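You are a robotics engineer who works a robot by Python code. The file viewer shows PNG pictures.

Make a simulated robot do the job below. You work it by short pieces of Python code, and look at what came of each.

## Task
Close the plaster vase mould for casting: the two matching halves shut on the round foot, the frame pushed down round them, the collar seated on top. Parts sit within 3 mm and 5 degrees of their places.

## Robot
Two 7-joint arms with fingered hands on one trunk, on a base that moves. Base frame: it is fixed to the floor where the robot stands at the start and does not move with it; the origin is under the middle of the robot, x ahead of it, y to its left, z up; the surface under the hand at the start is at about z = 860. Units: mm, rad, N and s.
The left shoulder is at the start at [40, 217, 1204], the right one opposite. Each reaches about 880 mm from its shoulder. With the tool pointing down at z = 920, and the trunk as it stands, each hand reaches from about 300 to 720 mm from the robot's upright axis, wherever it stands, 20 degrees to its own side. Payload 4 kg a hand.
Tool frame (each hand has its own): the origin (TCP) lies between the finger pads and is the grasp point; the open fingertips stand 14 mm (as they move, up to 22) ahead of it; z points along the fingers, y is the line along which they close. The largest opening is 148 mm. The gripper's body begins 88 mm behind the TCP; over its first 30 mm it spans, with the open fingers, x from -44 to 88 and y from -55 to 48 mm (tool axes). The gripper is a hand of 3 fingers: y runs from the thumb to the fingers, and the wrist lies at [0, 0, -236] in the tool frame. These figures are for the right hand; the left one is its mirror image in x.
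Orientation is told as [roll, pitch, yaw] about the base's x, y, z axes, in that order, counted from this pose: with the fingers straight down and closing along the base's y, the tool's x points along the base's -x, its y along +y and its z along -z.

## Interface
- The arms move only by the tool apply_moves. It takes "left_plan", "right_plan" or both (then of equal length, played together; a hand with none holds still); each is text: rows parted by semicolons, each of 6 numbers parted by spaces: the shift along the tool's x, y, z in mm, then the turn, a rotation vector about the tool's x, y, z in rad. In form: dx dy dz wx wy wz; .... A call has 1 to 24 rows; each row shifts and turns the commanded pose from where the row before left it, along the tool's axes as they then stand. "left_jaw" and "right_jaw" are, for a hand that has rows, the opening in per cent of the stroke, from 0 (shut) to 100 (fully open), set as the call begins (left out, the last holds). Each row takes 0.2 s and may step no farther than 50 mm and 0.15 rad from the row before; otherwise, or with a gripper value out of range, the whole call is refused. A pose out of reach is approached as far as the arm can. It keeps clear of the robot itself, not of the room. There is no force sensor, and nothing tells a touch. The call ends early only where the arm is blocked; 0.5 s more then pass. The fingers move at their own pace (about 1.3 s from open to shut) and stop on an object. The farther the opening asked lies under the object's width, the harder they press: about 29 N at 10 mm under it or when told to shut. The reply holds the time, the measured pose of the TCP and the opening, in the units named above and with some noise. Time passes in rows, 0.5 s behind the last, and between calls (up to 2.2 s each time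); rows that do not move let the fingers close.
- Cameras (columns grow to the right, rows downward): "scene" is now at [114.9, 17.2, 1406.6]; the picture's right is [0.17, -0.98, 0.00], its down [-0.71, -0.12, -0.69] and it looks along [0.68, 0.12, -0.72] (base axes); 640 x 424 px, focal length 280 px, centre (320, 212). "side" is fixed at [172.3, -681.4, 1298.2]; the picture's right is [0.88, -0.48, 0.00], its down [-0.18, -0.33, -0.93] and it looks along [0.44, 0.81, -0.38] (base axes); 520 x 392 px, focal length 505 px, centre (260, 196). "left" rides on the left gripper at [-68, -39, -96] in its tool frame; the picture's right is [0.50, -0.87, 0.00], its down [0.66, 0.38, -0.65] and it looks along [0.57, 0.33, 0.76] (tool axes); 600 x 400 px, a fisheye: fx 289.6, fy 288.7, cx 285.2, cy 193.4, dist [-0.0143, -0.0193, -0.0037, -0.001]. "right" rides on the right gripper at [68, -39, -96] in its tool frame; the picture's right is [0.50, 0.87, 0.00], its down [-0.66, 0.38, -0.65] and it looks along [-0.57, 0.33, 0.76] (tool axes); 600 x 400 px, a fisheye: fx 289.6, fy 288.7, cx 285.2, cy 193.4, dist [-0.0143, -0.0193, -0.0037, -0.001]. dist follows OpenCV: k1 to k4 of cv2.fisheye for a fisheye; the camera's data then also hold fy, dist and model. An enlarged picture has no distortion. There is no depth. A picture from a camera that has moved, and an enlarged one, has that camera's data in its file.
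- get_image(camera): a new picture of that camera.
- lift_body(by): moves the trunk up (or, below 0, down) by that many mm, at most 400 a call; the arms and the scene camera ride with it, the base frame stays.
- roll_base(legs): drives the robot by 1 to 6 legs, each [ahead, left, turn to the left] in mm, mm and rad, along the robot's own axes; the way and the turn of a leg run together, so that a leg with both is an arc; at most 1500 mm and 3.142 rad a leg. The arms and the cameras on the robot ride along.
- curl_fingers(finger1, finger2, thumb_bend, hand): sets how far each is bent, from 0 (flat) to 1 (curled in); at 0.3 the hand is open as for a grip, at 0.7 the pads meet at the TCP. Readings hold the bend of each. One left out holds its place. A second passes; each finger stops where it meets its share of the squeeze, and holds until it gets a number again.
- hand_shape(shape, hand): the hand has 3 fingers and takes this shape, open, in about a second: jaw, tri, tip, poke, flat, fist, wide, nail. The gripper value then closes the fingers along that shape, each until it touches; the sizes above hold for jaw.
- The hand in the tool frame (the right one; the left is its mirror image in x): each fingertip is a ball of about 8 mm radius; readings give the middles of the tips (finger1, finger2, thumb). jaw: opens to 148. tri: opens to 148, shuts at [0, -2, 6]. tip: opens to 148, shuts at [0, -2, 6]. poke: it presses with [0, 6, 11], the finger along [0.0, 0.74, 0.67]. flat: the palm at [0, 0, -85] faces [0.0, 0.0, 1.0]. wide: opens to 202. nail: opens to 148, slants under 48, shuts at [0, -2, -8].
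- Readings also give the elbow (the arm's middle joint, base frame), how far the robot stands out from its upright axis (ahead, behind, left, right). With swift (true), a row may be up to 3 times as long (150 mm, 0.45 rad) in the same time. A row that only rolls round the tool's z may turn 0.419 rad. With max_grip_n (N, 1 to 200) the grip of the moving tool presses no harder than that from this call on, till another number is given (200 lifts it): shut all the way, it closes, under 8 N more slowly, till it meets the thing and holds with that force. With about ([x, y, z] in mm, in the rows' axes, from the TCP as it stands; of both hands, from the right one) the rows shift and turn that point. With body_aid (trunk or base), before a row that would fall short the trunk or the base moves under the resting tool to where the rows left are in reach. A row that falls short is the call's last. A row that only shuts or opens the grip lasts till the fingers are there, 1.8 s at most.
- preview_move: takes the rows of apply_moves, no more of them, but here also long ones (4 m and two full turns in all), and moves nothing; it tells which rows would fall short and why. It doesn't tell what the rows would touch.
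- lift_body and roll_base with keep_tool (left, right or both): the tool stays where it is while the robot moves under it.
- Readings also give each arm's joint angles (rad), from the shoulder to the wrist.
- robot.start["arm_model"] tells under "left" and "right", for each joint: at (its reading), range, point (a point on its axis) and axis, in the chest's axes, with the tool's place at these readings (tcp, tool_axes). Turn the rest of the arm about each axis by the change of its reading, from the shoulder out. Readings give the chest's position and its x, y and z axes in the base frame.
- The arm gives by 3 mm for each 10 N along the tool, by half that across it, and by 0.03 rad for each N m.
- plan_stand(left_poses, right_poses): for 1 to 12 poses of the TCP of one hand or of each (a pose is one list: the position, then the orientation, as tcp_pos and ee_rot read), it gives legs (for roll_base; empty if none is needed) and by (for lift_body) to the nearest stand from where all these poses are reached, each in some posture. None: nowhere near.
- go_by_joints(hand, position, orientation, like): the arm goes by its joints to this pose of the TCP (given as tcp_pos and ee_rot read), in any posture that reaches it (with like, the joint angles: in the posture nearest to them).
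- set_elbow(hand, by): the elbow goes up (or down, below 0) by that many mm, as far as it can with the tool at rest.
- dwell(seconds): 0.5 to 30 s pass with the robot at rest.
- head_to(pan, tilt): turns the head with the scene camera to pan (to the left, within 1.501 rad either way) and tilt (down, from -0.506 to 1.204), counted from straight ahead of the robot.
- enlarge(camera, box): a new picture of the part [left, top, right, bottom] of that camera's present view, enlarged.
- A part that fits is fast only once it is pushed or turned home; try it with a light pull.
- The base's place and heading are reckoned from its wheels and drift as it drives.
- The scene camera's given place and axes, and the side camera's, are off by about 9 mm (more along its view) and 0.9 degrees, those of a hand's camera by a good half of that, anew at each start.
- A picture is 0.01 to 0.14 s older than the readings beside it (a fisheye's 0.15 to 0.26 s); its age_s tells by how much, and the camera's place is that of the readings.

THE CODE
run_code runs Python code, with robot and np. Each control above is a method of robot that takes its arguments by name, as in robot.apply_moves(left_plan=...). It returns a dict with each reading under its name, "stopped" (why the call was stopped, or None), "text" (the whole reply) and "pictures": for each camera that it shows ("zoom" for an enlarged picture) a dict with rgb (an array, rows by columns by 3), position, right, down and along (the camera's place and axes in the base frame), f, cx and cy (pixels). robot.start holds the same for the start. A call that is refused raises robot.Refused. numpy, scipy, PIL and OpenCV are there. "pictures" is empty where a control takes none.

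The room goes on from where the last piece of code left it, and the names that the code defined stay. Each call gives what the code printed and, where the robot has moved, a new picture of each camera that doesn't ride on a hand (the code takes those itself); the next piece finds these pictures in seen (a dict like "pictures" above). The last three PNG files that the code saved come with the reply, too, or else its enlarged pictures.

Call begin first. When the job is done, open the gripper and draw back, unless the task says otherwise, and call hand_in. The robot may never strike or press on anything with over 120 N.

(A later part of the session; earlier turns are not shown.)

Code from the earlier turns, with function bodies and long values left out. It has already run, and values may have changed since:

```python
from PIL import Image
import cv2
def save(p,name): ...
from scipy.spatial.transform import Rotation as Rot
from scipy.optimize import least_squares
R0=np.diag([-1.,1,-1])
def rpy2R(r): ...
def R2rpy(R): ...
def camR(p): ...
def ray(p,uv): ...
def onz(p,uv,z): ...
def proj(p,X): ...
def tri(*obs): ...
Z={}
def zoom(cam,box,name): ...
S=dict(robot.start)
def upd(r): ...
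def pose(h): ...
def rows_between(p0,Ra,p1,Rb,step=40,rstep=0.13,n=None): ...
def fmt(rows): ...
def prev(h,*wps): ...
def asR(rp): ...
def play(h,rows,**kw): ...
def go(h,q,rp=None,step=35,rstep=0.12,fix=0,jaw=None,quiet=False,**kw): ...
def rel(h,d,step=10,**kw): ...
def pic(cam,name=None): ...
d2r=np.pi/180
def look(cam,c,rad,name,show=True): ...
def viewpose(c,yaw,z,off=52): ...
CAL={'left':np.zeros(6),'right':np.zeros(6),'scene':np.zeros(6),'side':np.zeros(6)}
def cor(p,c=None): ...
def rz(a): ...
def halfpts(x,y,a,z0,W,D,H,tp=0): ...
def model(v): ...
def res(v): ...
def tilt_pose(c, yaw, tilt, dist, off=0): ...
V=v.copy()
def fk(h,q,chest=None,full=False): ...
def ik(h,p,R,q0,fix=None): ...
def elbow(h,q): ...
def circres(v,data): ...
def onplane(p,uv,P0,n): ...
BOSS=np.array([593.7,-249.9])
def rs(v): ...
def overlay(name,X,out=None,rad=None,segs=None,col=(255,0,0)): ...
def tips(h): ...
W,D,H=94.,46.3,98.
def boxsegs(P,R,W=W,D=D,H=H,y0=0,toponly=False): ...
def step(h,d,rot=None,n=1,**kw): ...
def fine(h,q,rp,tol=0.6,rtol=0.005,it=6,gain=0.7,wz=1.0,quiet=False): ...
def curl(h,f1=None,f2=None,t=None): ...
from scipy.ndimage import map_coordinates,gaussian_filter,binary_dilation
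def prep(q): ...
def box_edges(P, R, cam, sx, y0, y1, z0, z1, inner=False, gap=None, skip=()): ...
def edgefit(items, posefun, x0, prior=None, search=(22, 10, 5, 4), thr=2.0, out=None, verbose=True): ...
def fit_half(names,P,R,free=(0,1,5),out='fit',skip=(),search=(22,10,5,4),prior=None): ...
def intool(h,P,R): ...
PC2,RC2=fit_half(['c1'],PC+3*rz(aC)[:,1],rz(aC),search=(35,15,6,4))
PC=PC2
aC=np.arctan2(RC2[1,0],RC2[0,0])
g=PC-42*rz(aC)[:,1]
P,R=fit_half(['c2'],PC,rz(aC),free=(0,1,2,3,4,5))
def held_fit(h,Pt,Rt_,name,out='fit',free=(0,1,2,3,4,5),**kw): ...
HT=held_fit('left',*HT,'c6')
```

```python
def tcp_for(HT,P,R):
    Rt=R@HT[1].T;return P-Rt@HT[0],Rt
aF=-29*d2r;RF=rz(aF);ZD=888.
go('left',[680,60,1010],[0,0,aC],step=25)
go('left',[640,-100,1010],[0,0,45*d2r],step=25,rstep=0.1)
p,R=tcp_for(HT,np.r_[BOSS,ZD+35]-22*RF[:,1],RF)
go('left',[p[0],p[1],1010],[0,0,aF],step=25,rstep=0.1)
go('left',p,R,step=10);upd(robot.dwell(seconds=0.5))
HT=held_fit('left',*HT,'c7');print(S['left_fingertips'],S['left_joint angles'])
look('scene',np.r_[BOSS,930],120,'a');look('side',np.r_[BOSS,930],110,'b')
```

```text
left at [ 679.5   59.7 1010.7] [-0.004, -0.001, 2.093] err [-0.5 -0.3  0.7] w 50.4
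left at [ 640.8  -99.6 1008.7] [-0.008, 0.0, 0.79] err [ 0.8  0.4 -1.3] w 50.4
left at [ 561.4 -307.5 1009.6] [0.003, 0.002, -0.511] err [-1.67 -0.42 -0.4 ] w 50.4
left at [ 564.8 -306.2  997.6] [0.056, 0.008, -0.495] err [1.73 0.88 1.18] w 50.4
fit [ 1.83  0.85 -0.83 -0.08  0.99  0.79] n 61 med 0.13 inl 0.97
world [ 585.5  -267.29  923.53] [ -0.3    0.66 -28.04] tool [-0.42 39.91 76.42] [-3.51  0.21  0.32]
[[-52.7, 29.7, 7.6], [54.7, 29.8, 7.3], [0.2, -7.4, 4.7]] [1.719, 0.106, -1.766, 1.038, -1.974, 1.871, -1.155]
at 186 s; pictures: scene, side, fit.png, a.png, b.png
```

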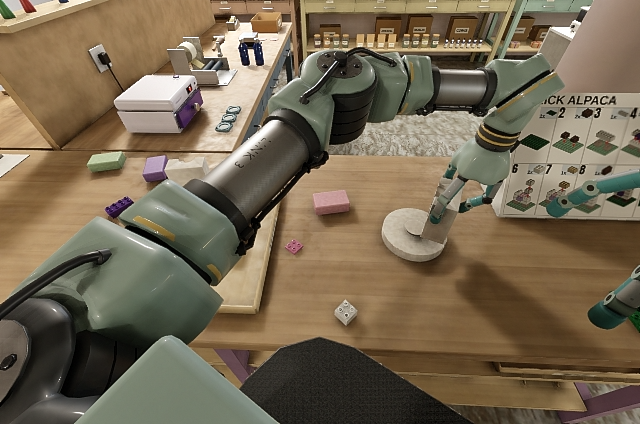

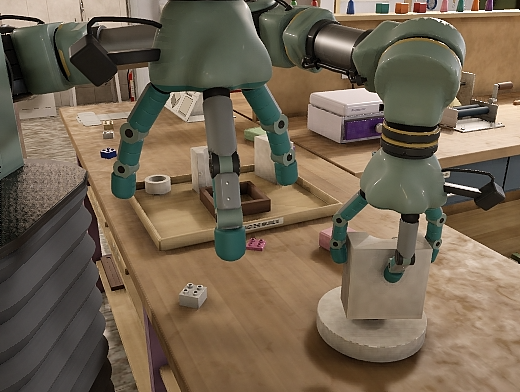

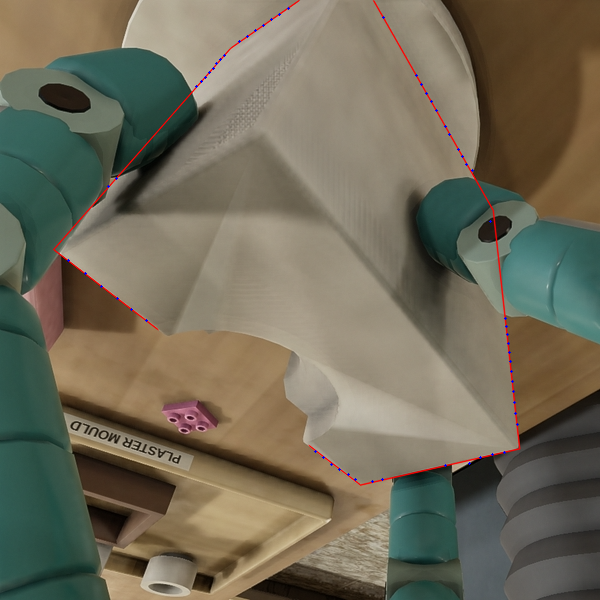

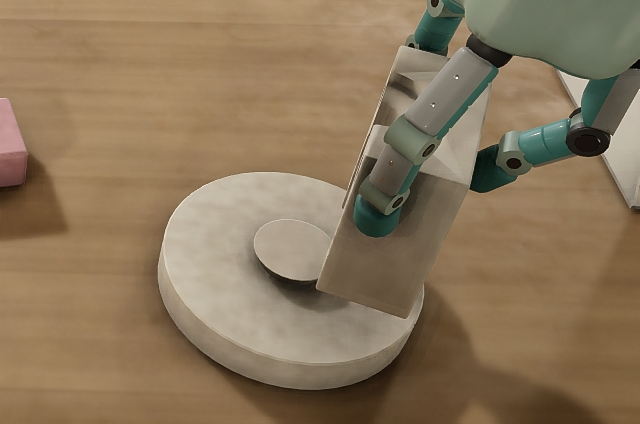

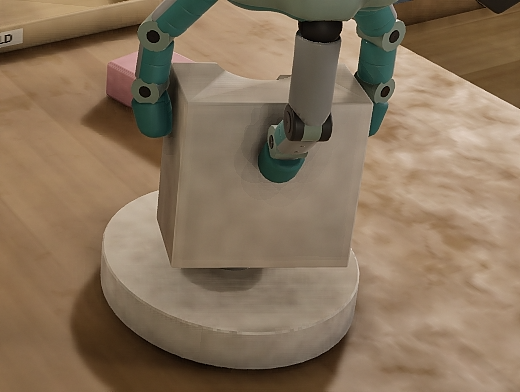

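```python
def hidden(cam,X,boxes):
    hid=np.zeros(len(X),bool)
    for P,R,lo,hi in boxes:
        o=R.T@(cam-P);d=(X-cam)@R;d[np.abs(d)<1e-9]=1e-9
        t0=(np.array(lo)-o)/d;t1=(np.array(hi)-o)/d
        tn=np.minimum(t0,t1).max(1);tf=np.maximum(t0,t1).min(1)
        hid|=(tn<tf)&(tn<1)&(tf>0)
    return hid
def circ(r,z,a0=0,a1=360,n=None):
    n=n or max(4,int(abs(a1-a0)*d2r*r/4));a=np.linspace(a0,a1,n+1)*d2r;k=r/np.cos((a[1]-a[0])/2)**.5
    p=np.c_[k*np.cos(a),k*np.sin(a),np.full(n+1,z)];return list(zip(p[:-1],p[1:]))
def mfit(items,x0,prior,camfun=None,search=(14,7,4,3),thr=2.0,out=None,names=None):
    # items: (view, segs, fun(x,L)->world, occl(x)->boxes or None)
    x=np.array(x0,float);x00=x.copy();camfun=camfun or (lambda x,n:cor(Z[n]))
    for sr in search:
        data=[]
        for name,segs,fun,occ in items:
            prep(Z[name]);q=camfun(x,name);q['_lab'],q['_mask']=Z[name]['_lab'],Z[name]['_mask'];Hh,Ww=q['rgb'].shape[:2];Ls=[];Ts=[]
            for a,b in segs:
                n=max(1,int(np.linalg.norm(b-a)/3.5));t=(np.arange(n)+.5)/n*.9+.05
                Ls+=list(a+np.outer(t,b-a));Ts+=[(b-a)/np.linalg.norm(b-a)]*n
            if not Ls: continue
            Ls=np.array(Ls);Ts=np.array(Ts);X=fun(x,Ls);uv=proj(q,X);tg=proj(q,fun(x,Ls+Ts*.3))-uv;tg/=np.linalg.norm(tg,axis=1)[:,None];nr=np.c_[-tg[:,1],tg[:,0]]
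            hid=hidden(np.array(q['position']),X,occ(x)) if occ else np.zeros(len(X),bool)
            hid|=((X-q['position'])@q['along'])<5
            o=np.arange(-sr-1,sr+1.01,.5);keep=[];tar=[]
            for i in range(len(uv)):
                if hid[i] or not(3<uv[i,0]<Ww-3 and 3<uv[i,1]<Hh-3):continue
                pts=uv[i]+o[:,None,None]*nr[i]+np.arange(-3,4,1.5)[None,:,None]*tg[i]
                pr=np.stack([map_coordinates(q['_lab'][...,c],[pts[...,1],pts[...,0]],order=1,mode='nearest').mean(1) for c in range(3)],1)
                g=np.linalg.norm(np.gradient(pr,.5,axis=0),axis=1);k=np.argmax(g*np.exp(-.5*(o/(1.2*sr))**2))
                if g[k]<thr or k in(0,len(o)-1):continue
                den=g[k-1]-2*g[k]+g[k+1];dk=np.clip(.5*(g[k-1]-g[k+1])/den,-1,1) if den<0 else 0
                t=uv[i]+(o[k]+.5*dk)*nr[i]
                if q['_mask'][int(np.clip(t[1],0,Hh-1)),int(np.clip(t[0],0,Ww-1))] or q['_mask'][int(uv[i,1]),int(uv[i,0])]:continue
                keep.append(i);tar.append(t)
            if keep:data.append((name,fun,Ls[keep],nr[keep],np.array(tar)))
        fs=max(1,sr/4)
        def f(x):
            cams={n:camfun(x,n) for n in set(d[0] for d in data)}
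            r=np.concatenate([((proj(cams[nm],fun(x,L))-t)*n).sum(1) for nm,fun,L,n,t in data])
            r=np.sign(r)*fs*np.sqrt(np.log1p((r/fs)**2))
            return np.r_[r,(x-x00)/np.array(prior)]
        s=least_squares(f,x,x_scale='jac');x=s.x
    r=s.fun[:-len(x)];print('n',len(r),'med',round(np.median(abs(r)),2),'inl',round(np.mean(abs(r)<1.2),2))
    if out:
        ims=[]
        for name in dict.fromkeys(i[0] for i in items):
            q=camfun(x,name);im=np.ascontiguousarray(q['rgb'].copy())
            for nm,segs,fun,occ in items:
                if nm!=name:continue
                for a,b in segs:
                    X=fun(x,np.array([a,b]))
                    if (((X-q['position'])@q['along'])<5).any():continue
                    uv=proj(q,X);cv2.line(im,tuple(int(round(16*t)) for t in uv[0]),tuple(int(round(16*t)) for t in uv[1]),(255,0,0),1,cv2.LINE_AA,4)
            for d in data:
                if d[0]==name:
                    for t in d[4]:cv2.circle(im,(int(round(t[0])),int(round(t[1]))),1,(0,0,255),-1)
            ims.append(im)
        hh=max(i.shape[0] for i in ims);Image.fromarray(np.hstack([np.pad(i,((0,hh-i.shape[0]),(0,0),(0,0))) for i in ims])).save(out+'.png')
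    return x
def azim(cam,c): d=np.array(cam)[:2]-c[:2];return np.degrees(np.arctan2(d[1],d[0]))
# foot model, fitted in all its earlier views, with per-view slack
look('scene',np.r_[BOSS,930],120,'sA',show=False);look('side',np.r_[BOSS,930],110,'dA',show=False)
def foot_items(n,ix,occ=None,boss=True,geo=None):
    az=azim(cor(Z[n])['position'],BOSS);it=[]
    def mk(k):
        def fun(x,L):
            rb,zb,rd,zd,zt=geo(x) if geo else FG
            r,z=[(rb,zb),(rd,zd-.8),(rd,zt)][k]
            return np.c_[x[ix]+L[:,0]*r/[23.5,74,74][k],x[ix+1]+L[:,1]*r/[23.5,74,74][k],np.full(len(L),z)]
        return fun
    if boss: it.append((n,circ(23.5,0),mk(0),occ))
    it.append((n,circ(74,0,az+100,az+260),mk(1),occ))
    if Z[n]['cam']!='left': it.append((n,circ(74,0,az-70,az+70),mk(2),occ))
    return it
vs=['g0','g1','g2','d2'];items=[]
for n in vs: items+=foot_items(n,0,geo=lambda x:x[2:7])
def camf(x,n):
    i=vs.index(n);return cor(Z[n],CAL[Z[n]['cam']]+np.r_[x[7+3*i:10+3*i],0,0,0])
x=mfit(items,np.r_[BOSS,23.5,898.5,74,888.5,864,np.zeros(12)],[5,5,2,5,3,5,5]+[.25]*12,camf,out='fit');print(x)
```

```text
n 393 med 0.17 inl 1.0
[ 593.77 -249.69   23.64  898.26   73.95  888.56  863.68   -0.76    0.41   -0.17    0.18   -0.28   -0.38   -0.59    0.71    0.2     0.1     0.91   -0.05]
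at 186 s; pictures: none, as the robot has not moved
```

```python
BOSS=x[:2].copy();FG=x[2:7].copy();ZD=FG[3]
def rigid(P,R,v,c=(0,0,70)):
    Q=Rot.from_rotvec(np.array(v[3:6])*d2r).as_matrix()@R;c=np.array(c,float);return P+R@c+v[:3]-Q@c,Q
def hbox(P,R,m=.8): return (P,R,[-W/2+m,-D+m,m],[W/2-m,-m,H-m])
def scenefit(views,halves,hpri,fpri=0.05,cpri=None,out='fit',search=(14,7,4,3),boss=True):
    nh=len(halves);o=2+6*nh;items=[]
    HP=lambda x,i:rigid(*halves[i],x[2+6*i:8+6*i])
    for n in views:
        items+=foot_items(n,0,occ=lambda x:[hbox(*HP(x,i),m=-1.5) for i in range(nh)],boss=boss)
        for i,(P,R) in enumerate(halves):
            segs=box_edges(P,R,cor(Z[n])['position'],W/2-.2,-D+.2,-.2,0,H-.2,gap=24)
            items.append((n,segs,(lambda i:lambda x,L:HP(x,i)[0]+L@HP(x,i)[1].T)(i),(lambda i:lambda x:[hbox(*HP(x,j),m=-1) for j in range(nh) if j!=i])(i)))
    def camf(x,n):
        i=views.index(n);return cor(Z[n],CAL[Z[n]['cam']]+x[o+6*i:o+6*i+6])
    pr=[fpri]*2
    for h in hpri: pr+=list(h)
    for n in views: pr+=(cpri or {}).get(Z[n]['cam'],{'left':[.15]*3+[.5]*3,'right':[.5]*3+[1.]*3,'scene':[.5]*3+[1.5]*3,'side':[.3]*3+[.5]*3}[Z[n]['cam']])
    x=mfit(items,np.r_[BOSS,np.zeros(6*nh+6*len(views))],pr,camf,out=out,search=search)
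    res=[HP(x,i) for i in range(nh)];print('foot',x[:2])
    for P,R in res: print('half',P,Rot.from_matrix(R).as_euler('xyz')/d2r,'rel boss (own axes)',R.T@(P-np.r_[x[:2],ZD]))
    for i,n in enumerate(views): print(' cam',n,x[o+6*i:o+6*i+6])
    return res,x[:2],{n:x[o+6*i:o+6*i+6] for i,n in enumerate(views)}
def held(h,HT): p,R=pose(h);return p+R@HT[0],R@HT[1]
q=Z['sA'];print(proj(q,np.r_[BOSS,898.3]))
res,fb,cc=scenefit(['sA','dA','c7'],[held('left',HT)],[[3,3,3,2,2,2]],cpri={'scene':[6]*3+[12]*3},search=(30,15,7,4,3))
im=Image.open('fit.png');print(im.size);im.crop((0,0,1160,424)).save('fit.png')
```

```text
[[292.27 246.63]]
n 410 med 0.34 inl 0.93
foot [ 593.77 -249.73]
half [ 583.71 -265.19  922.87] [ -0.66   1.69 -26.79] rel boss (own axes) [ -3.01 -18.73  34.02]
 cam sA [ 11.8    0.62   1.26   4.02 -16.8    6.07]
 cam dA [ 0.26  0.59  0.25 -0.84  0.36  0.13]
 cam c7 [-0.22  0.36  0.1  -0.66 -0.36 -0.1 ]
(1760, 600)
at 186 s; pictures: fit.png
```

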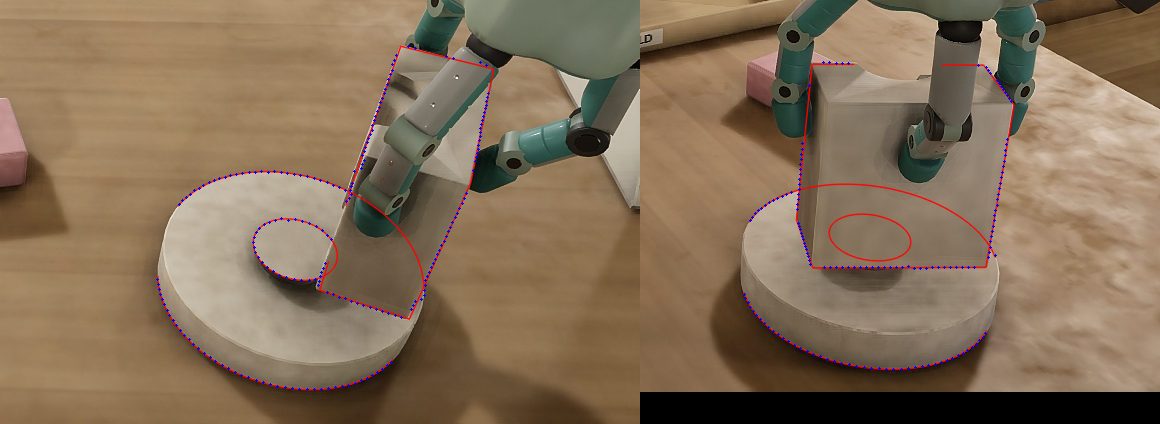

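```python
vs=['f0','f1','f2','t0','t1','t2','h0','h1','h2','c0']
# x: cal(6) z0 W D H FW FH | C(3) B(3) F(3) | per view 6
def scaled(L,x): return L*[x[7]/94,x[8]/46.3,x[9]/98]
fC=lambda x,L:np.r_[x[12:14],x[6]]+scaled(L,x)@rz(x[14]*d2r).T
fB=lambda x,L:np.r_[x[15:17],x[6]]+scaled(L,x)@rz(x[17]*d2r).T
fF=lambda x,L:np.r_[x[18:20],x[6]]+(L*[x[10]/120,x[10]/120,x[11]/26])@rz(x[20]*d2r).T
bC=(np.r_[V[13:15],869],rz(V[15]));bB=(np.r_[V[16:18],869],rz(V[18]));bF=(np.r_[V[19:21],869],rz(V[21]))
bA=(np.array([617,313,869.]),rz(np.pi-0.04))
items=[]
for n in vs:
    c=cor(Z[n])['position']
    items.append((n,box_edges(*bC,c,47,-46.3,0,0,98,gap=24),fC,lambda x:[hbox(*bB,m=-3),hbox(*bA,m=-6)]))
    items.append((n,box_edges(*bB,c,47,-46.3,0,0,98,gap=24),fB,lambda x:[hbox(*bC,m=-3),hbox(*bA,m=-6)]))
    items.append((n,box_edges(*bF,c,60,-60,60,0,26),fF,lambda x:[hbox(*bB,m=-3),hbox(*bC,m=-3),hbox(*bA,m=-6)]))
def camf(x,n):
    i=vs.index(n);return cor(Z[n],x[:6]+x[21+6*i:27+6*i])
x0=np.r_[CAL['left'],869,94,46.3,98,120.3,26,V[13:15],V[15]/d2r,V[16:18],V[18]/d2r,V[19:21],V[21]/d2r,np.zeros(6*len(vs))]
xx=mfit(items,x0,[4]*3+[8]*3+[5]*15+([.12]*3+[.5]*3)*len(vs),camf,search=(8,4,3))
print('cal',xx[:6],'was',CAL['left']);print('z0 W D H FW FH',xx[6:12]);print(xx[12:21]);print(xx[21:].reshape(-1,6))
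```

```text
n 2078 med 0.28 inl 0.96
cal [-3.17  2.01  7.11 -0.1  -3.39  2.61] was [-3.03  0.99  7.77 -3.3  -4.3   1.68]
z0 W D H FW FH [868.59  94.88  47.14  98.07 121.15  26.69]
[727.15 200.21 120.88 802.2  332.01 -84.35 615.83 222.74  -7.25]
[[-0.04  0.13 -0.3  -0.64  0.02 -0.08]
 [ 0.07  0.14  0.09 -0.93  0.3   0.16]
 [-0.02  0.05 -0.19 -0.11 -0.18  0.09]
 [-0.18 -0.02  0.27  0.01 -0.94 -0.14]
 [ 0.17  0.04  0.14 -0.16  0.74  0.05]
 [-0.24 -0.29  0.18  1.1  -0.91 -0.82]
 [ 0.21 -0.38 -0.32  2.1   0.49  0.43]
 [ 0.04  0.08  0.34 -0.62  0.44  0.81]
 [-0.05 -0.2  -0.11  0.55 -0.16 -0.32]
 [ 0.05  0.44 -0.1  -1.28  0.2  -0.18]]
at 186 s; pictures: none, as the robot has not moved
```

```python
CAL['left']=xx[:6].copy();W,D,H=95.2,47.5,98.2;Z0=xx[6];XX=xx.copy()
vs=['g0','g1','g2','d2'];items=[]
for n in vs: items+=foot_items(n,0,geo=lambda x:x[2:7])
def camf(x,n):
    i=vs.index(n);return cor(Z[n],CAL[Z[n]['cam']]+np.r_[x[7+3*i:10+3*i],0,0,0])
x=mfit(items,np.r_[BOSS,FG,np.zeros(12)],[5,5,2,5,3,5,5]+[.25]*9+[1]*3,camf);print(x)
BOSS=x[:2].copy();FG=x[2:7].copy();ZD=FG[3];CAL['side'][:3]+=x[-3:]
HT=held_fit('left',*HT,'c8',out=None)
res,fb,cc=scenefit(['sA','dA','c8'],[held('left',HT)],[[3,3,3,2,2,2]],cpri={'scene':[6]*3+[12]*3,'left':[.7]*3+[2]*3},search=(30,15,7,4,3))
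```

```text
n 393 med 0.13 inl 1.0
[ 593.63 -249.93   23.73  897.87   74.35  887.85  863.75   -1.08    0.21   -0.07    0.2    -0.46   -0.27   -0.56    0.25    0.22    0.26    1.53    0.35]
fit [-0.03  1.65 -0.37 -0.24 -0.01 -0.3 ] n 66 med 0.19 inl 0.98
world [ 585.49 -265.93  923.16] [ -0.51   0.54 -28.34] tool [ 0.24 41.08 76.86] [-3.72  0.08  0.02]
n 421 med 0.18 inl 0.95
foot [ 593.63 -249.94]
half [ 585.18 -264.74  922.55] [ -0.62   0.62 -28.26] rel boss (own axes) [ -0.8  -17.41  34.5 ]
 cam sA [ 4.41 -1.97  2.23  1.68 -6.2  11.37]
 cam dA [ 0.06  0.06 -0.02 -0.1   0.15 -0.05]
 cam c8 [-0.5   0.42  1.17 -0.26  0.47  0.56]
at 186 s; pictures: fit.png
```

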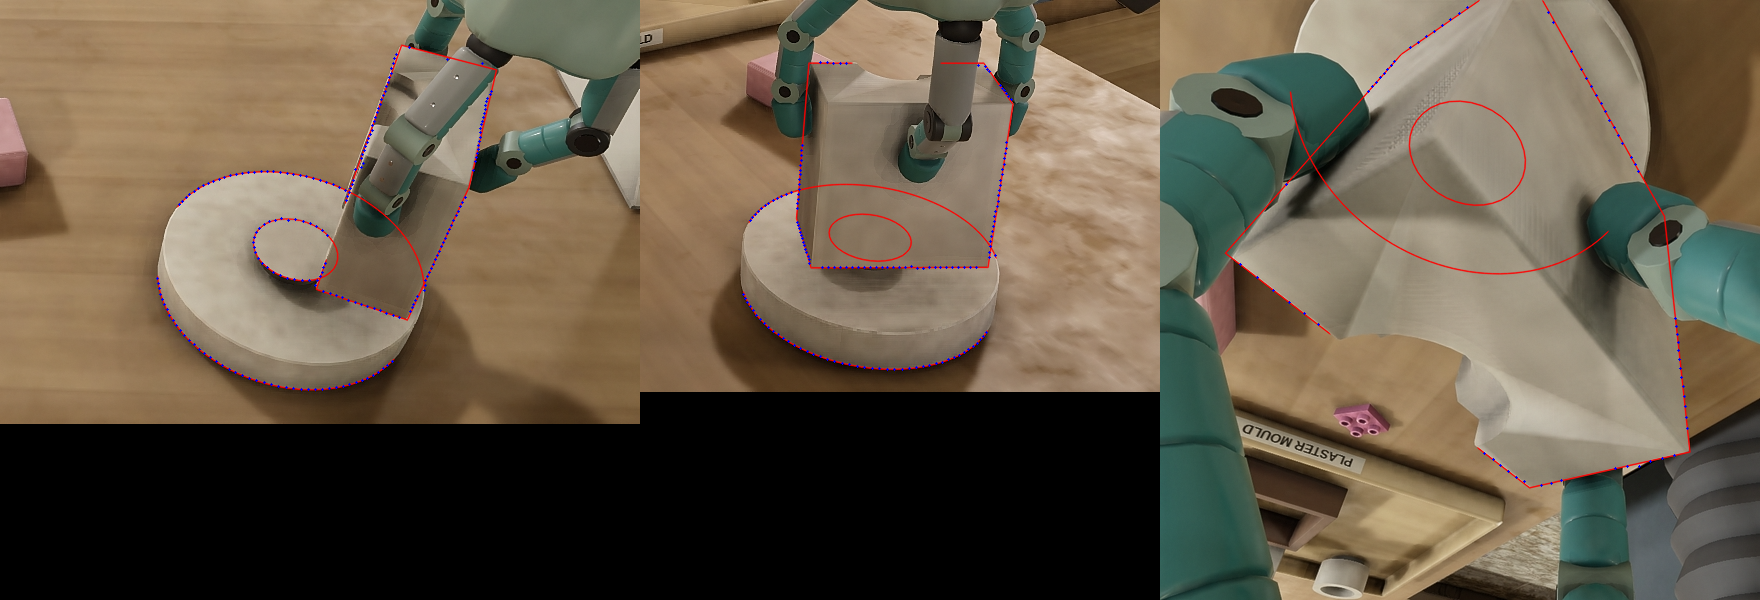

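```python
CAL['scene']=cc['sA'].copy();HT=intool('left',*res[0])
def measure(tag,halves,hpri,hand=True,out='fit',ctr=None,**kw):
    c=np.r_[BOSS,930] if ctr is None else ctr
    look('scene',c,105,'s'+tag,show=False);look('side',c,100,'d'+tag,show=False);vs=['s'+tag,'d'+tag]
    if hand:
        P,R=halves[-1];look('left',P+R@[0,-10,72],75,'l'+tag,show=False);vs.append('l'+tag)
    kw.setdefault('cpri',{'scene':[1]*3+[2]*3,'left':[.7]*3+[2]*3})
    return scenefit(vs,halves,hpri,out=out,**kw)
p,R=tcp_for(HT,np.r_[BOSS,ZD+14]-18.5*RF[:,1],RF);go('left',p,R,step=8)
p,R=tcp_for(HT,np.r_[BOSS,ZD+3.5]-18.5*RF[:,1],RF);go('left',p,R,step=4);fine('left',p,R,tol=0.8,it=3)
res,fb,cc=measure('B',[held('left',HT)],[[2,2,2,1,1,1]])
```

```text
left at [ 559.7 -306.9  974.6] [0.068, 0.003, -0.505] err [-2.85  0.72 -1.82] w 50.4
left at [ 563.9 -308.3  966.4] [0.062, -0.008, -0.515] err [ 1.35 -0.68  0.48] w 50.4
left fine [ 562.5 -307.3  965.8] [0.067, -0.001, -0.513] err [-0.05  0.32 -0.12] it 2
n 436 med 0.19 inl 0.94
foot [ 593.62 -249.93]
half [ 585.68 -266.25  892.7 ] [ -0.06   0.36 -29.2 ] rel boss (own axes) [  1.   -18.12   4.84]
 cam sB [-0.25  0.12  0.15  0.25  0.32  0.34]
 cam dB [ 0.05  0.02 -0.04 -0.06  0.12 -0.03]
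 cam lB [-0.64 -0.51  0.64  0.99 -0.45 -0.9 ]
at 190 s; pictures: scene, side, fit.png
```

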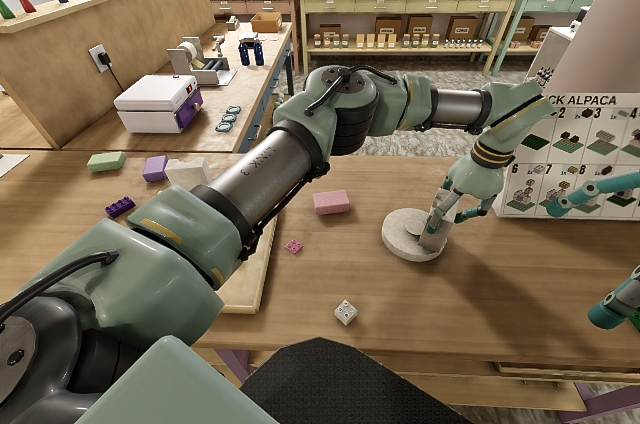

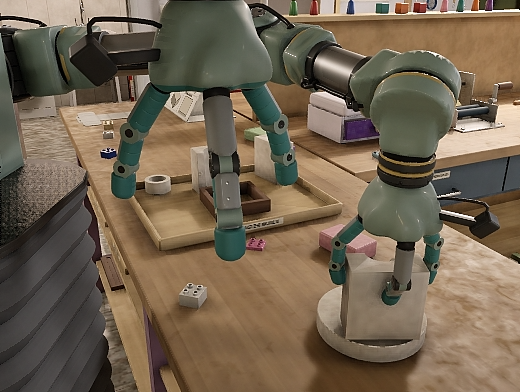

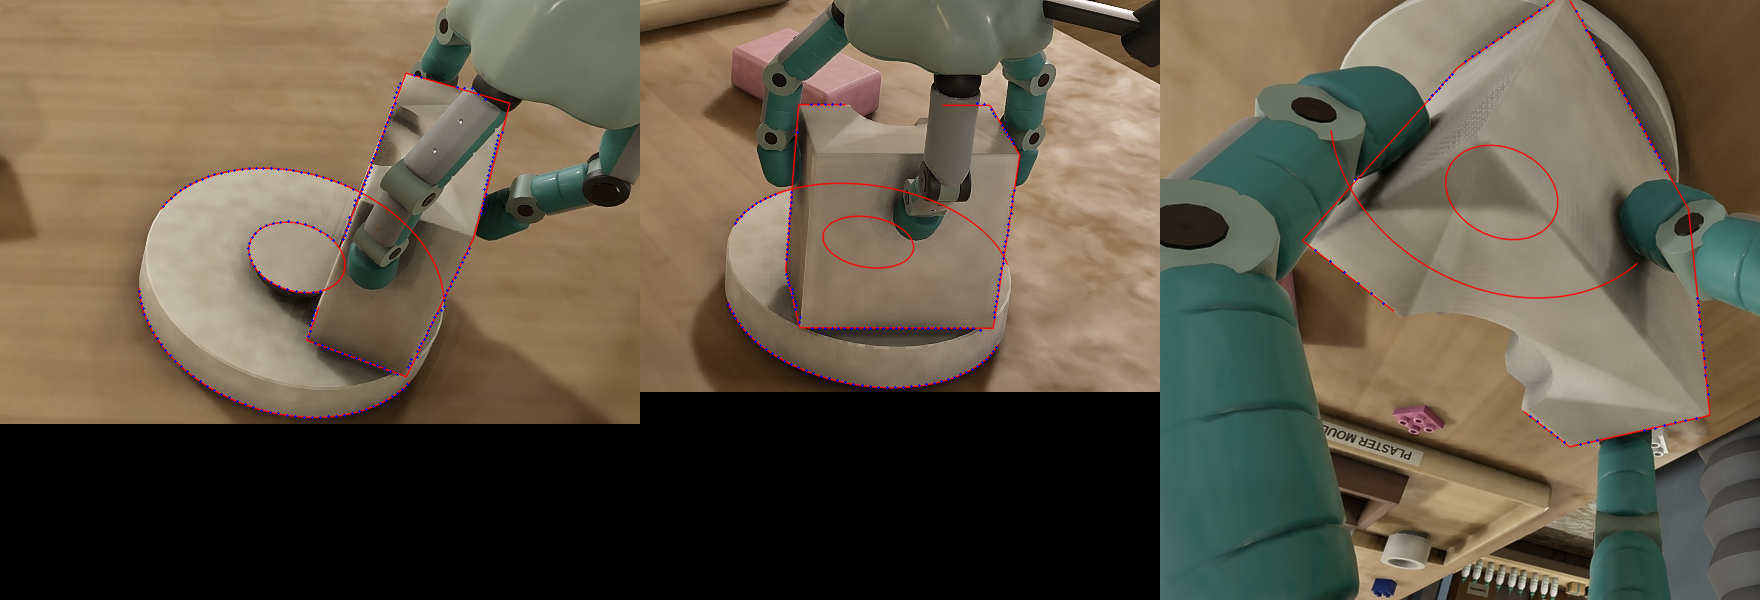

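```python
HT=intool('left',*res[0])
step('left',RF@[-0.8,0,-3.8],n=2);print(RF.T@(held('left',HT)[0]-np.r_[BOSS,ZD]))
step('left',RF@[0,12,0],n=5);print(RF.T@(held('left',HT)[0]-np.r_[BOSS,ZD]))
res,fb,cc=measure('C',[held('left',HT)],[[2,2,2,1,1,1]]);print(intool('left',*res[0])[0],HT[0])
```

```text
[  0.24 -17.3    1.55]
[-0.87 -5.5   1.11]
n 435 med 0.29 inl 0.96
foot [ 593.62 -249.94]
half [ 590.67 -254.5   889.1 ] [ -0.06   0.48 -28.42] rel boss (own axes) [-0.43 -5.42  1.24]
 cam sC [-0.47 -0.1   0.54 -0.15  0.69  0.11]
 cam dC [ 0.    0.05  0.01 -0.09  0.06  0.01]
 cam lC [-1.04  0.19  0.11 -0.75 -0.86 -3.1 ]
[-0.48 42.22 75.96] [ 0.02 42.15 76.09]
at 192 s; pictures: scene, side, fit.png
```

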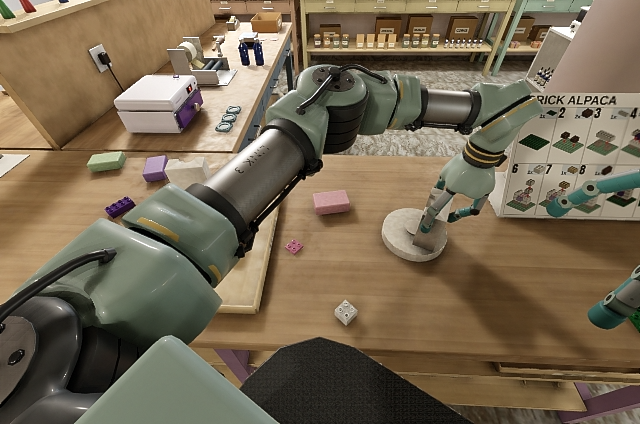

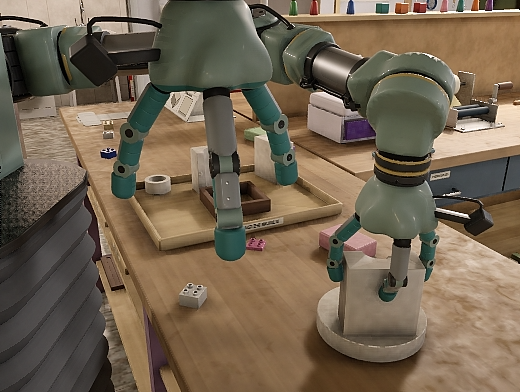

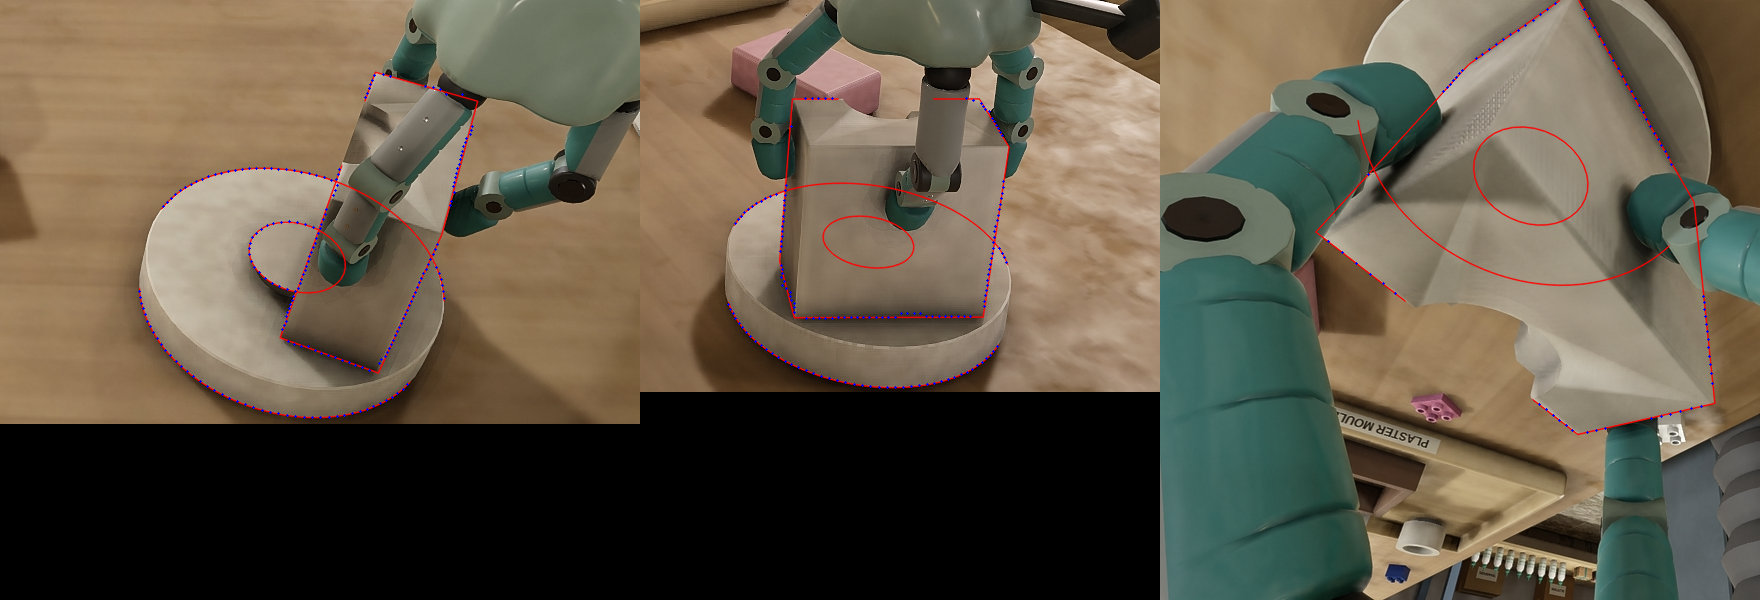

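```python
HT=intool('left',*res[0])
step('left',RF@[0.4,5.2,-0.6],n=3);print(RF.T@(held('left',HT)[0]-np.r_[BOSS,ZD]))
step('left',RF@[0,0,-1.2],n=1);print(RF.T@(held('left',HT)[0]-np.r_[BOSS,ZD]))
res,fb,cc=measure('D',[held('left',HT)],[[2,2,2,1,1,1]],fpri=1);print(intool('left',*res[0])[0],HT[0],S['left_fingertips'])
```

```text
[ 0.81 -1.7   0.54]
[ 0.9  -1.88  0.34]
n 439 med 0.24 inl 0.95
foot [ 593.2  -250.47]
half [ 592.83 -250.25  888.59] [ -0.1    0.48 -28.39] rel boss (own axes) [-0.44  0.01  0.73]
 cam sD [-0.22  0.08  0.38 -0.06  1.36  1.03]
 cam dD [ 0.02  0.2  -0.14 -0.4   0.08  0.04]
 cam lD [-0.99  0.08  0.62 -0.76 -0.56 -2.13]
[ 0.96 43.46 75.64] [-0.48 42.22 75.96] [[-52.6, 30.2, 7.2], [54.7, 29.8, 7.3], [0.2, -7.4, 4.7]]
at 193 s; pictures: scene, side, fit.png
```

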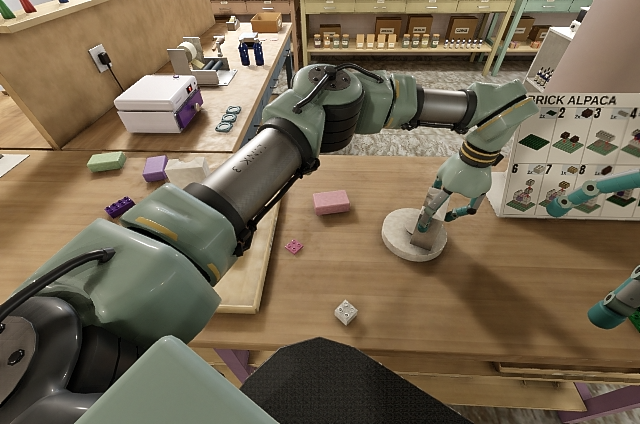

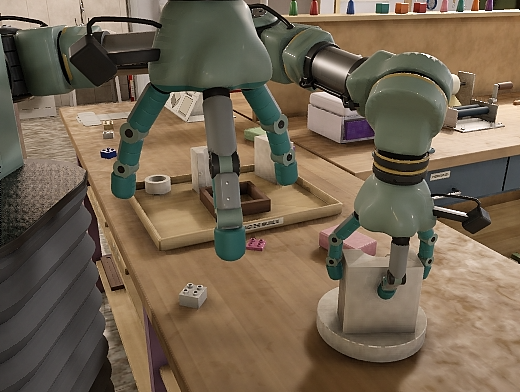

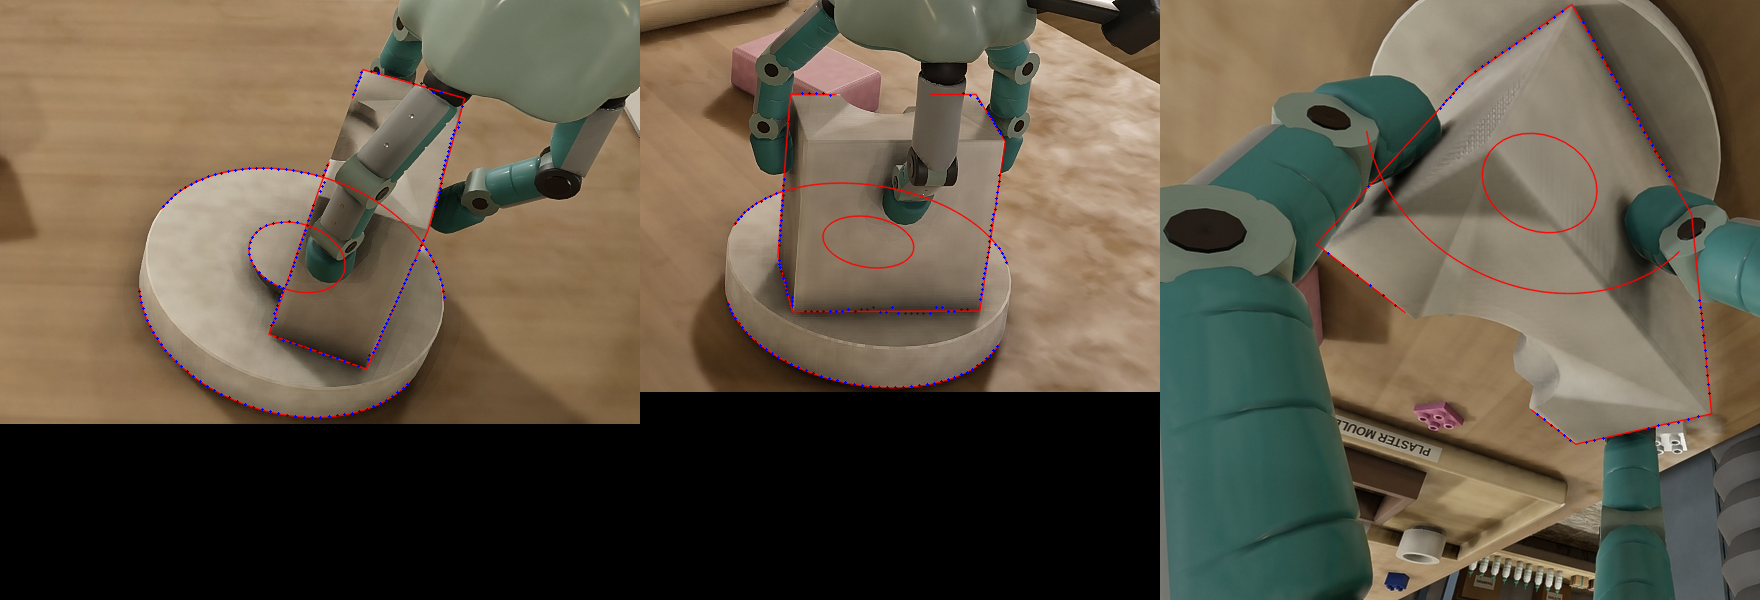

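```python
step('left',[0,0,-1.3]);print(pose('left')[0])
curl('left',0.36,0.36,0.655)
curl('left',0.32,0.32,0.6)
res,fb,cc=measure('E',[res[0]],[[2,2,2,1,1,1]],fpri=1)
```

```text
[ 570.4 -293.1  961. ]
left [0.36, 0.36, 0.65] [[-62.4, 36.2, 5.8], [61.9, 36.2, 6.2], [0.2, -18.1, 5.8]] [569.9, -291.4, 960.5] [0.07, 0.003, -0.505]
left [0.32, 0.32, 0.6] [[-67.6, 39.2, 5.8], [68.7, 38.9, 5.5], [0.7, -26.4, 6.2]] [570.0, -291.5, 960.6] [0.07, 0.003, -0.505]
n 486 med 0.2 inl 0.92
foot [ 593.34 -250.03]
half [ 593.24 -250.16  888.71] [ -0.05   0.15 -28.68] rel boss (own axes) [-0.03 -0.17  0.86]
 cam sE [-0.25  0.24  0.73  0.29  0.87  0.83]
 cam dE [-0.03  0.08 -0.05 -0.19 -0.03 -0.09]
 cam lE [-0.37  0.07 -0.09 -2.04 -0.7  -1.89]
at 196 s; pictures: scene, side, fit.png
```

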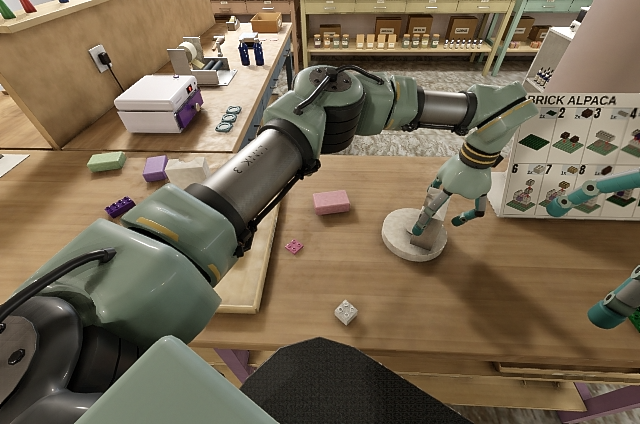

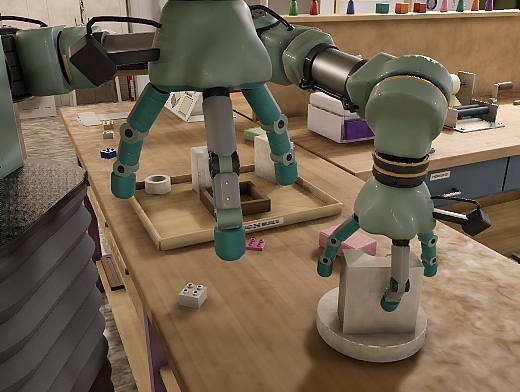

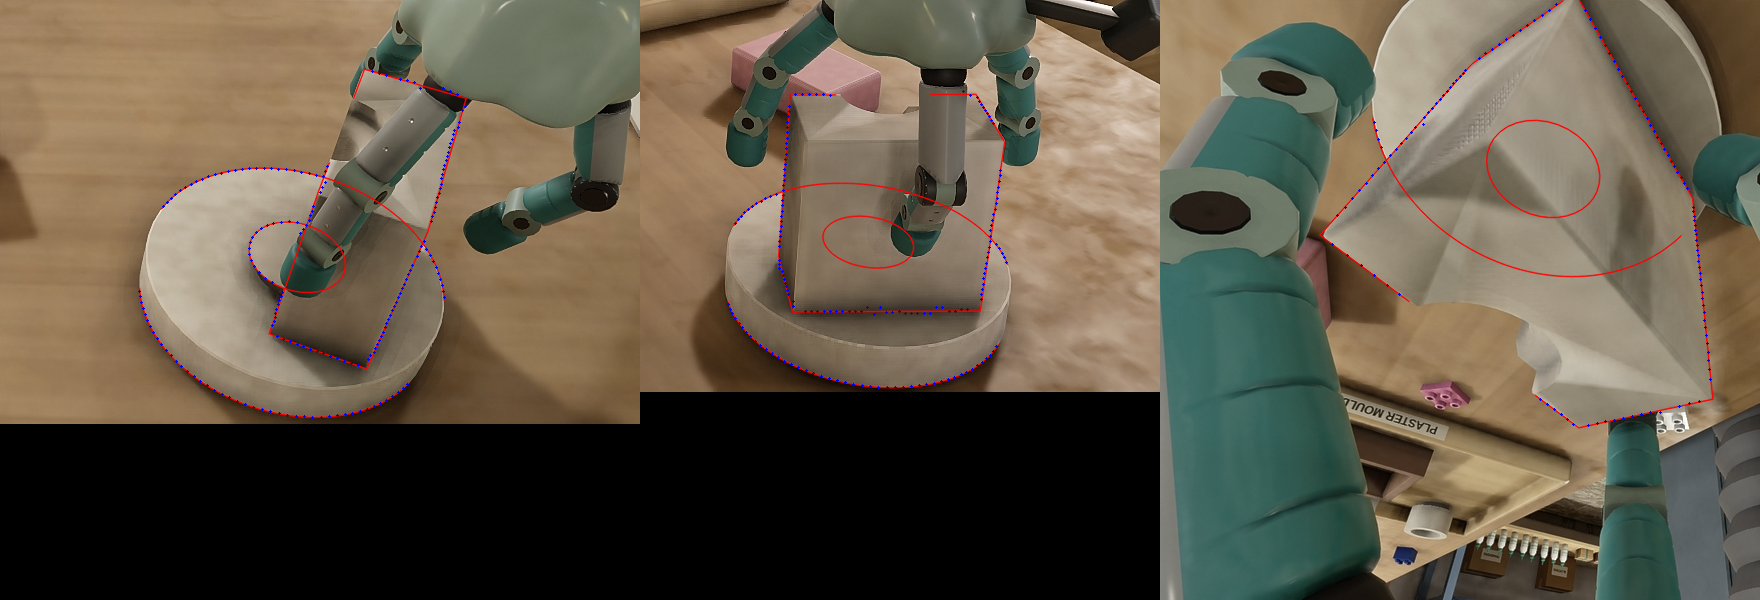

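```python
HC=res[0];ZH=888.7
p,R=pose('left');go('left',p+[0,0,75],R,step=12)
go('left',[625,-195,1050],[0,0,60*d2r]);go('left',[625,-170,1030],[0,0,151*d2r]);upd(robot.dwell(seconds=0.5))
look('left',np.r_[BOSS,930],85,'a')
PB=np.r_[XX[15:17],Z0];aB=XX[17]*d2r+2*np.pi;g=PB-42*rz(aB)[:,1]
go('left',[680,50,1060],[0,0,170*d2r])
print(S['left_joint angles'])
print(prev('left',([740,280,1050],[0,0,220*d2r]),([g[0],g[1],1020],[0,0,aB]),([g[0],g[1],943],[0,0,aB])))
```

```text
left at [ 570.  -289.5 1035.7] [0.07, 0.001, -0.505] err [0.  2.  0.1] w 79.3
left at [ 625.2 -195.5 1048.2] [-0.004, 0.007, 1.046] err [ 0.2 -0.5 -1.8] w 79.3
left at [ 626.4 -171.2 1029.7] [0.0, -0.001, 2.631] err [ 1.4 -1.2 -0.3] w 79.3
left at [ 679.5   49.9 1061. ] [0.002, 0.001, 2.971] err [-0.5 -0.1  1. ] w 79.3
[1.693, 1.04, -1.428, 1.6, -2.33, 2.279, 1.74]
every row is in reach
left fingertips at the last pose, as now bent (base frame): [[806.0, 264.0, 937.0], [793.0, 400.0, 938.0], [735.0, 326.0, 938.0]]
at 207 s; pictures: scene, side, a.png
```

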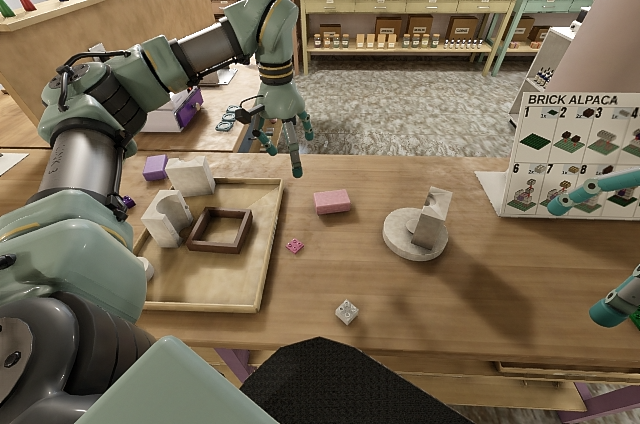

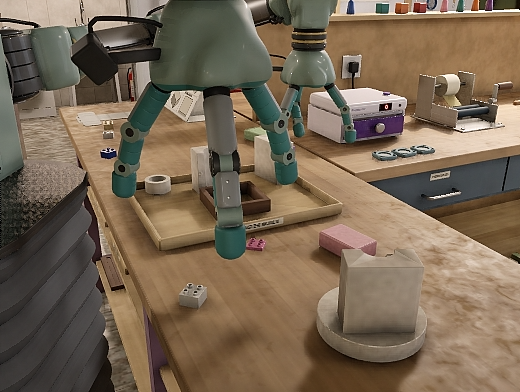

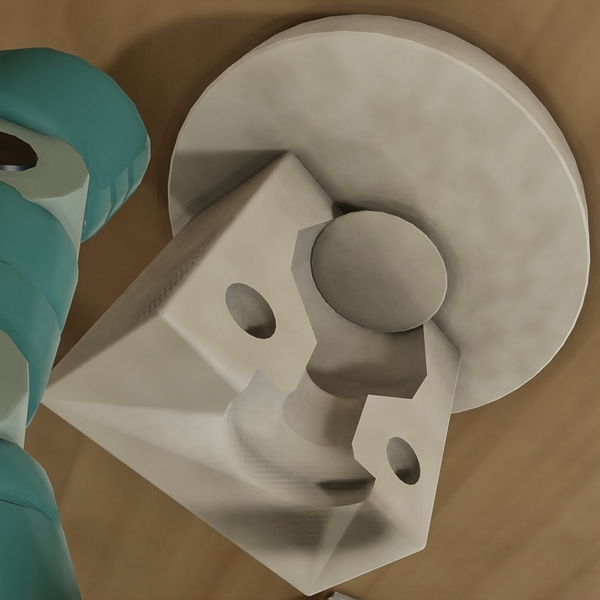

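```python
go('left',[740,280,1050],[0,0,220*d2r]);go('left',[g[0],g[1],1030],[0,0,aB]);go('left',[g[0],g[1],1000],[0,0,aB],step=12);upd(robot.dwell(seconds=0.5))
print(S['left_joint angles'])
look('left',PB+rz(aB)@[0,-20,80],72,'b0',show=False)
P,R=fit_half(['b0'],PB,rz(aB));print(P,Rot.from_matrix(R).as_euler('xyz')/d2r,intool('left',P,R)[0])
```

```text
left at [ 740.3  281.5 1050. ] [0.002, 0.003, -2.443] err [0.3 1.5 0. ] w 79.3
left at [ 761.1  325.9 1030. ] [0.0, 0.0, -1.477] err [ 0.69 -1.98  0.  ] w 79.3
left at [759.8 327.3 999.9] [-0.002, 0.001, -1.47] err [-0.61 -0.58 -0.1 ] w 79.3
[1.442, 1.354, -1.237, 1.096, -2.443, 2.161, 2.813]
fit [-0.22  0.74  0.08] n 121 med 0.21 inl 0.8
[801.98 332.75 868.59] [  0.     0.   -84.27] [  1.19  43.1  131.38]
at 214 s; pictures: scene, side, fit.png
```

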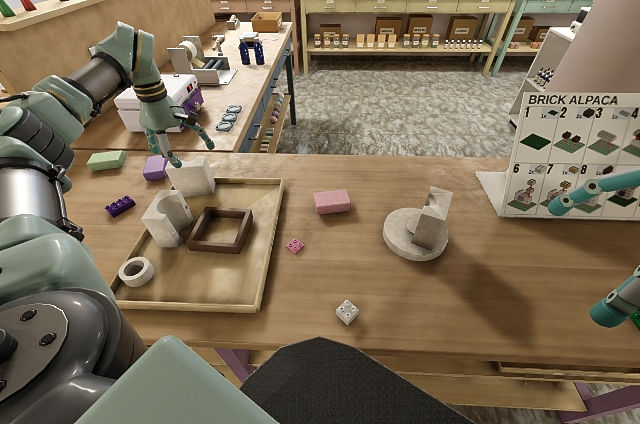

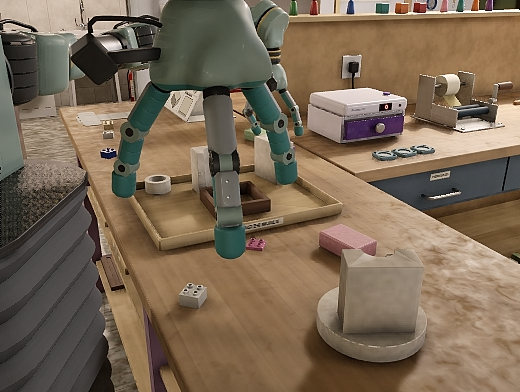

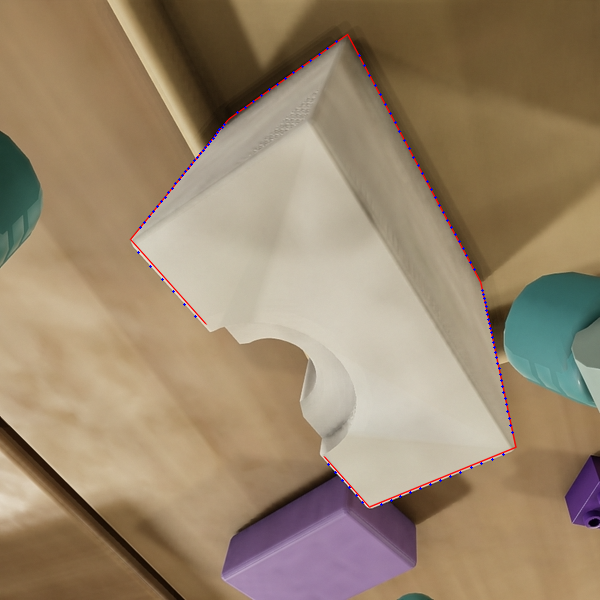

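```python
PB=P;aB=np.arctan2(R[1,0],R[0,0]);g=PB-43*rz(aB)[:,1]
go('left',[g[0],g[1],975],[0,0,aB],step=12); go('left',[g[0],g[1],942],[0,0,aB],step=10); fine('left',[g[0],g[1],942],[0,0,aB],tol=0.8,it=3)
HT=held_fit('left',*intool('left',PB,rz(aB)),'b1',free=(0,1,5))
if abs(HT[0][0])<2.5 and abs(HT[0][1]-43)<2.5:
    curl('left',0.38,0.38,0.675)
    curl('left',0.48,0.48)
    HT=held_fit('left',*HT,'b2')
    curl('left',t=0.69)
    HT=held_fit('left',*HT,'b3')
```

```text
left at [758.6 329.3 975.3] [-0.003, 0.001, -1.466] err [-0.59  0.84  0.3 ] w 79.3
left at [760.7 329.  943.3] [0.005, 0.007, -1.477] err [1.51 0.54 1.3 ] w 79.3
left fine [759.6 328.7 941.7] [-0.003, 0.007, -1.475] err [ 0.41  0.24 -0.3 ] it 2
fit [-0.18  0.29 -0.39] n 114 med 0.32 inl 0.83
world [801.8  333.04 868.59] [  0.     0.   -84.66] tool [-0.22 42.64 72.99] [ 0.17 -0.4  -0.15]
left [0.38, 0.38, 0.67] [[-58.3, 32.9, 5.3], [58.9, 33.8, 5.1], [0.1, -12.5, 6.3]] [759.7, 328.5, 941.7] [-0.003, 0.007, -1.477]
left [0.42, 0.42, 0.67] [[-53.1, 27.9, 6.0], [53.6, 27.4, 7.6], [-0.7, -14.0, 6.2]] [759.8, 328.6, 941.8] [-0.003, 0.007, -1.477]
fit [-3.75  0.7   0.47 -0.16 -0.13  0.03] n 75 med 0.1 inl 0.99
world [798.41 333.36 869.16] [  0.11  -0.17 -84.74] tool [ 0.62 39.1  72.53] [ 0.29 -0.57 -0.11]
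left [0.41, 0.4, 0.7] [[-52.2, 30.9, 7.9], [53.8, 32.5, 7.2], [0.3, -7.7, 5.7]] [759.9, 328.7, 941.7] [-0.001, 0.007, -1.477]
fit [ 5.1   0.06 -0.17  0.23  0.2   0.09] n 71 med 0.07 inl 0.99
world [803.51 333.8  868.96] [  0.05   0.07 -84.65] tool [ 0.49 43.97 72.7 ] [ 0.11 -0.33 -0.02]
at 221 s; pictures: scene, side, fit.png
```

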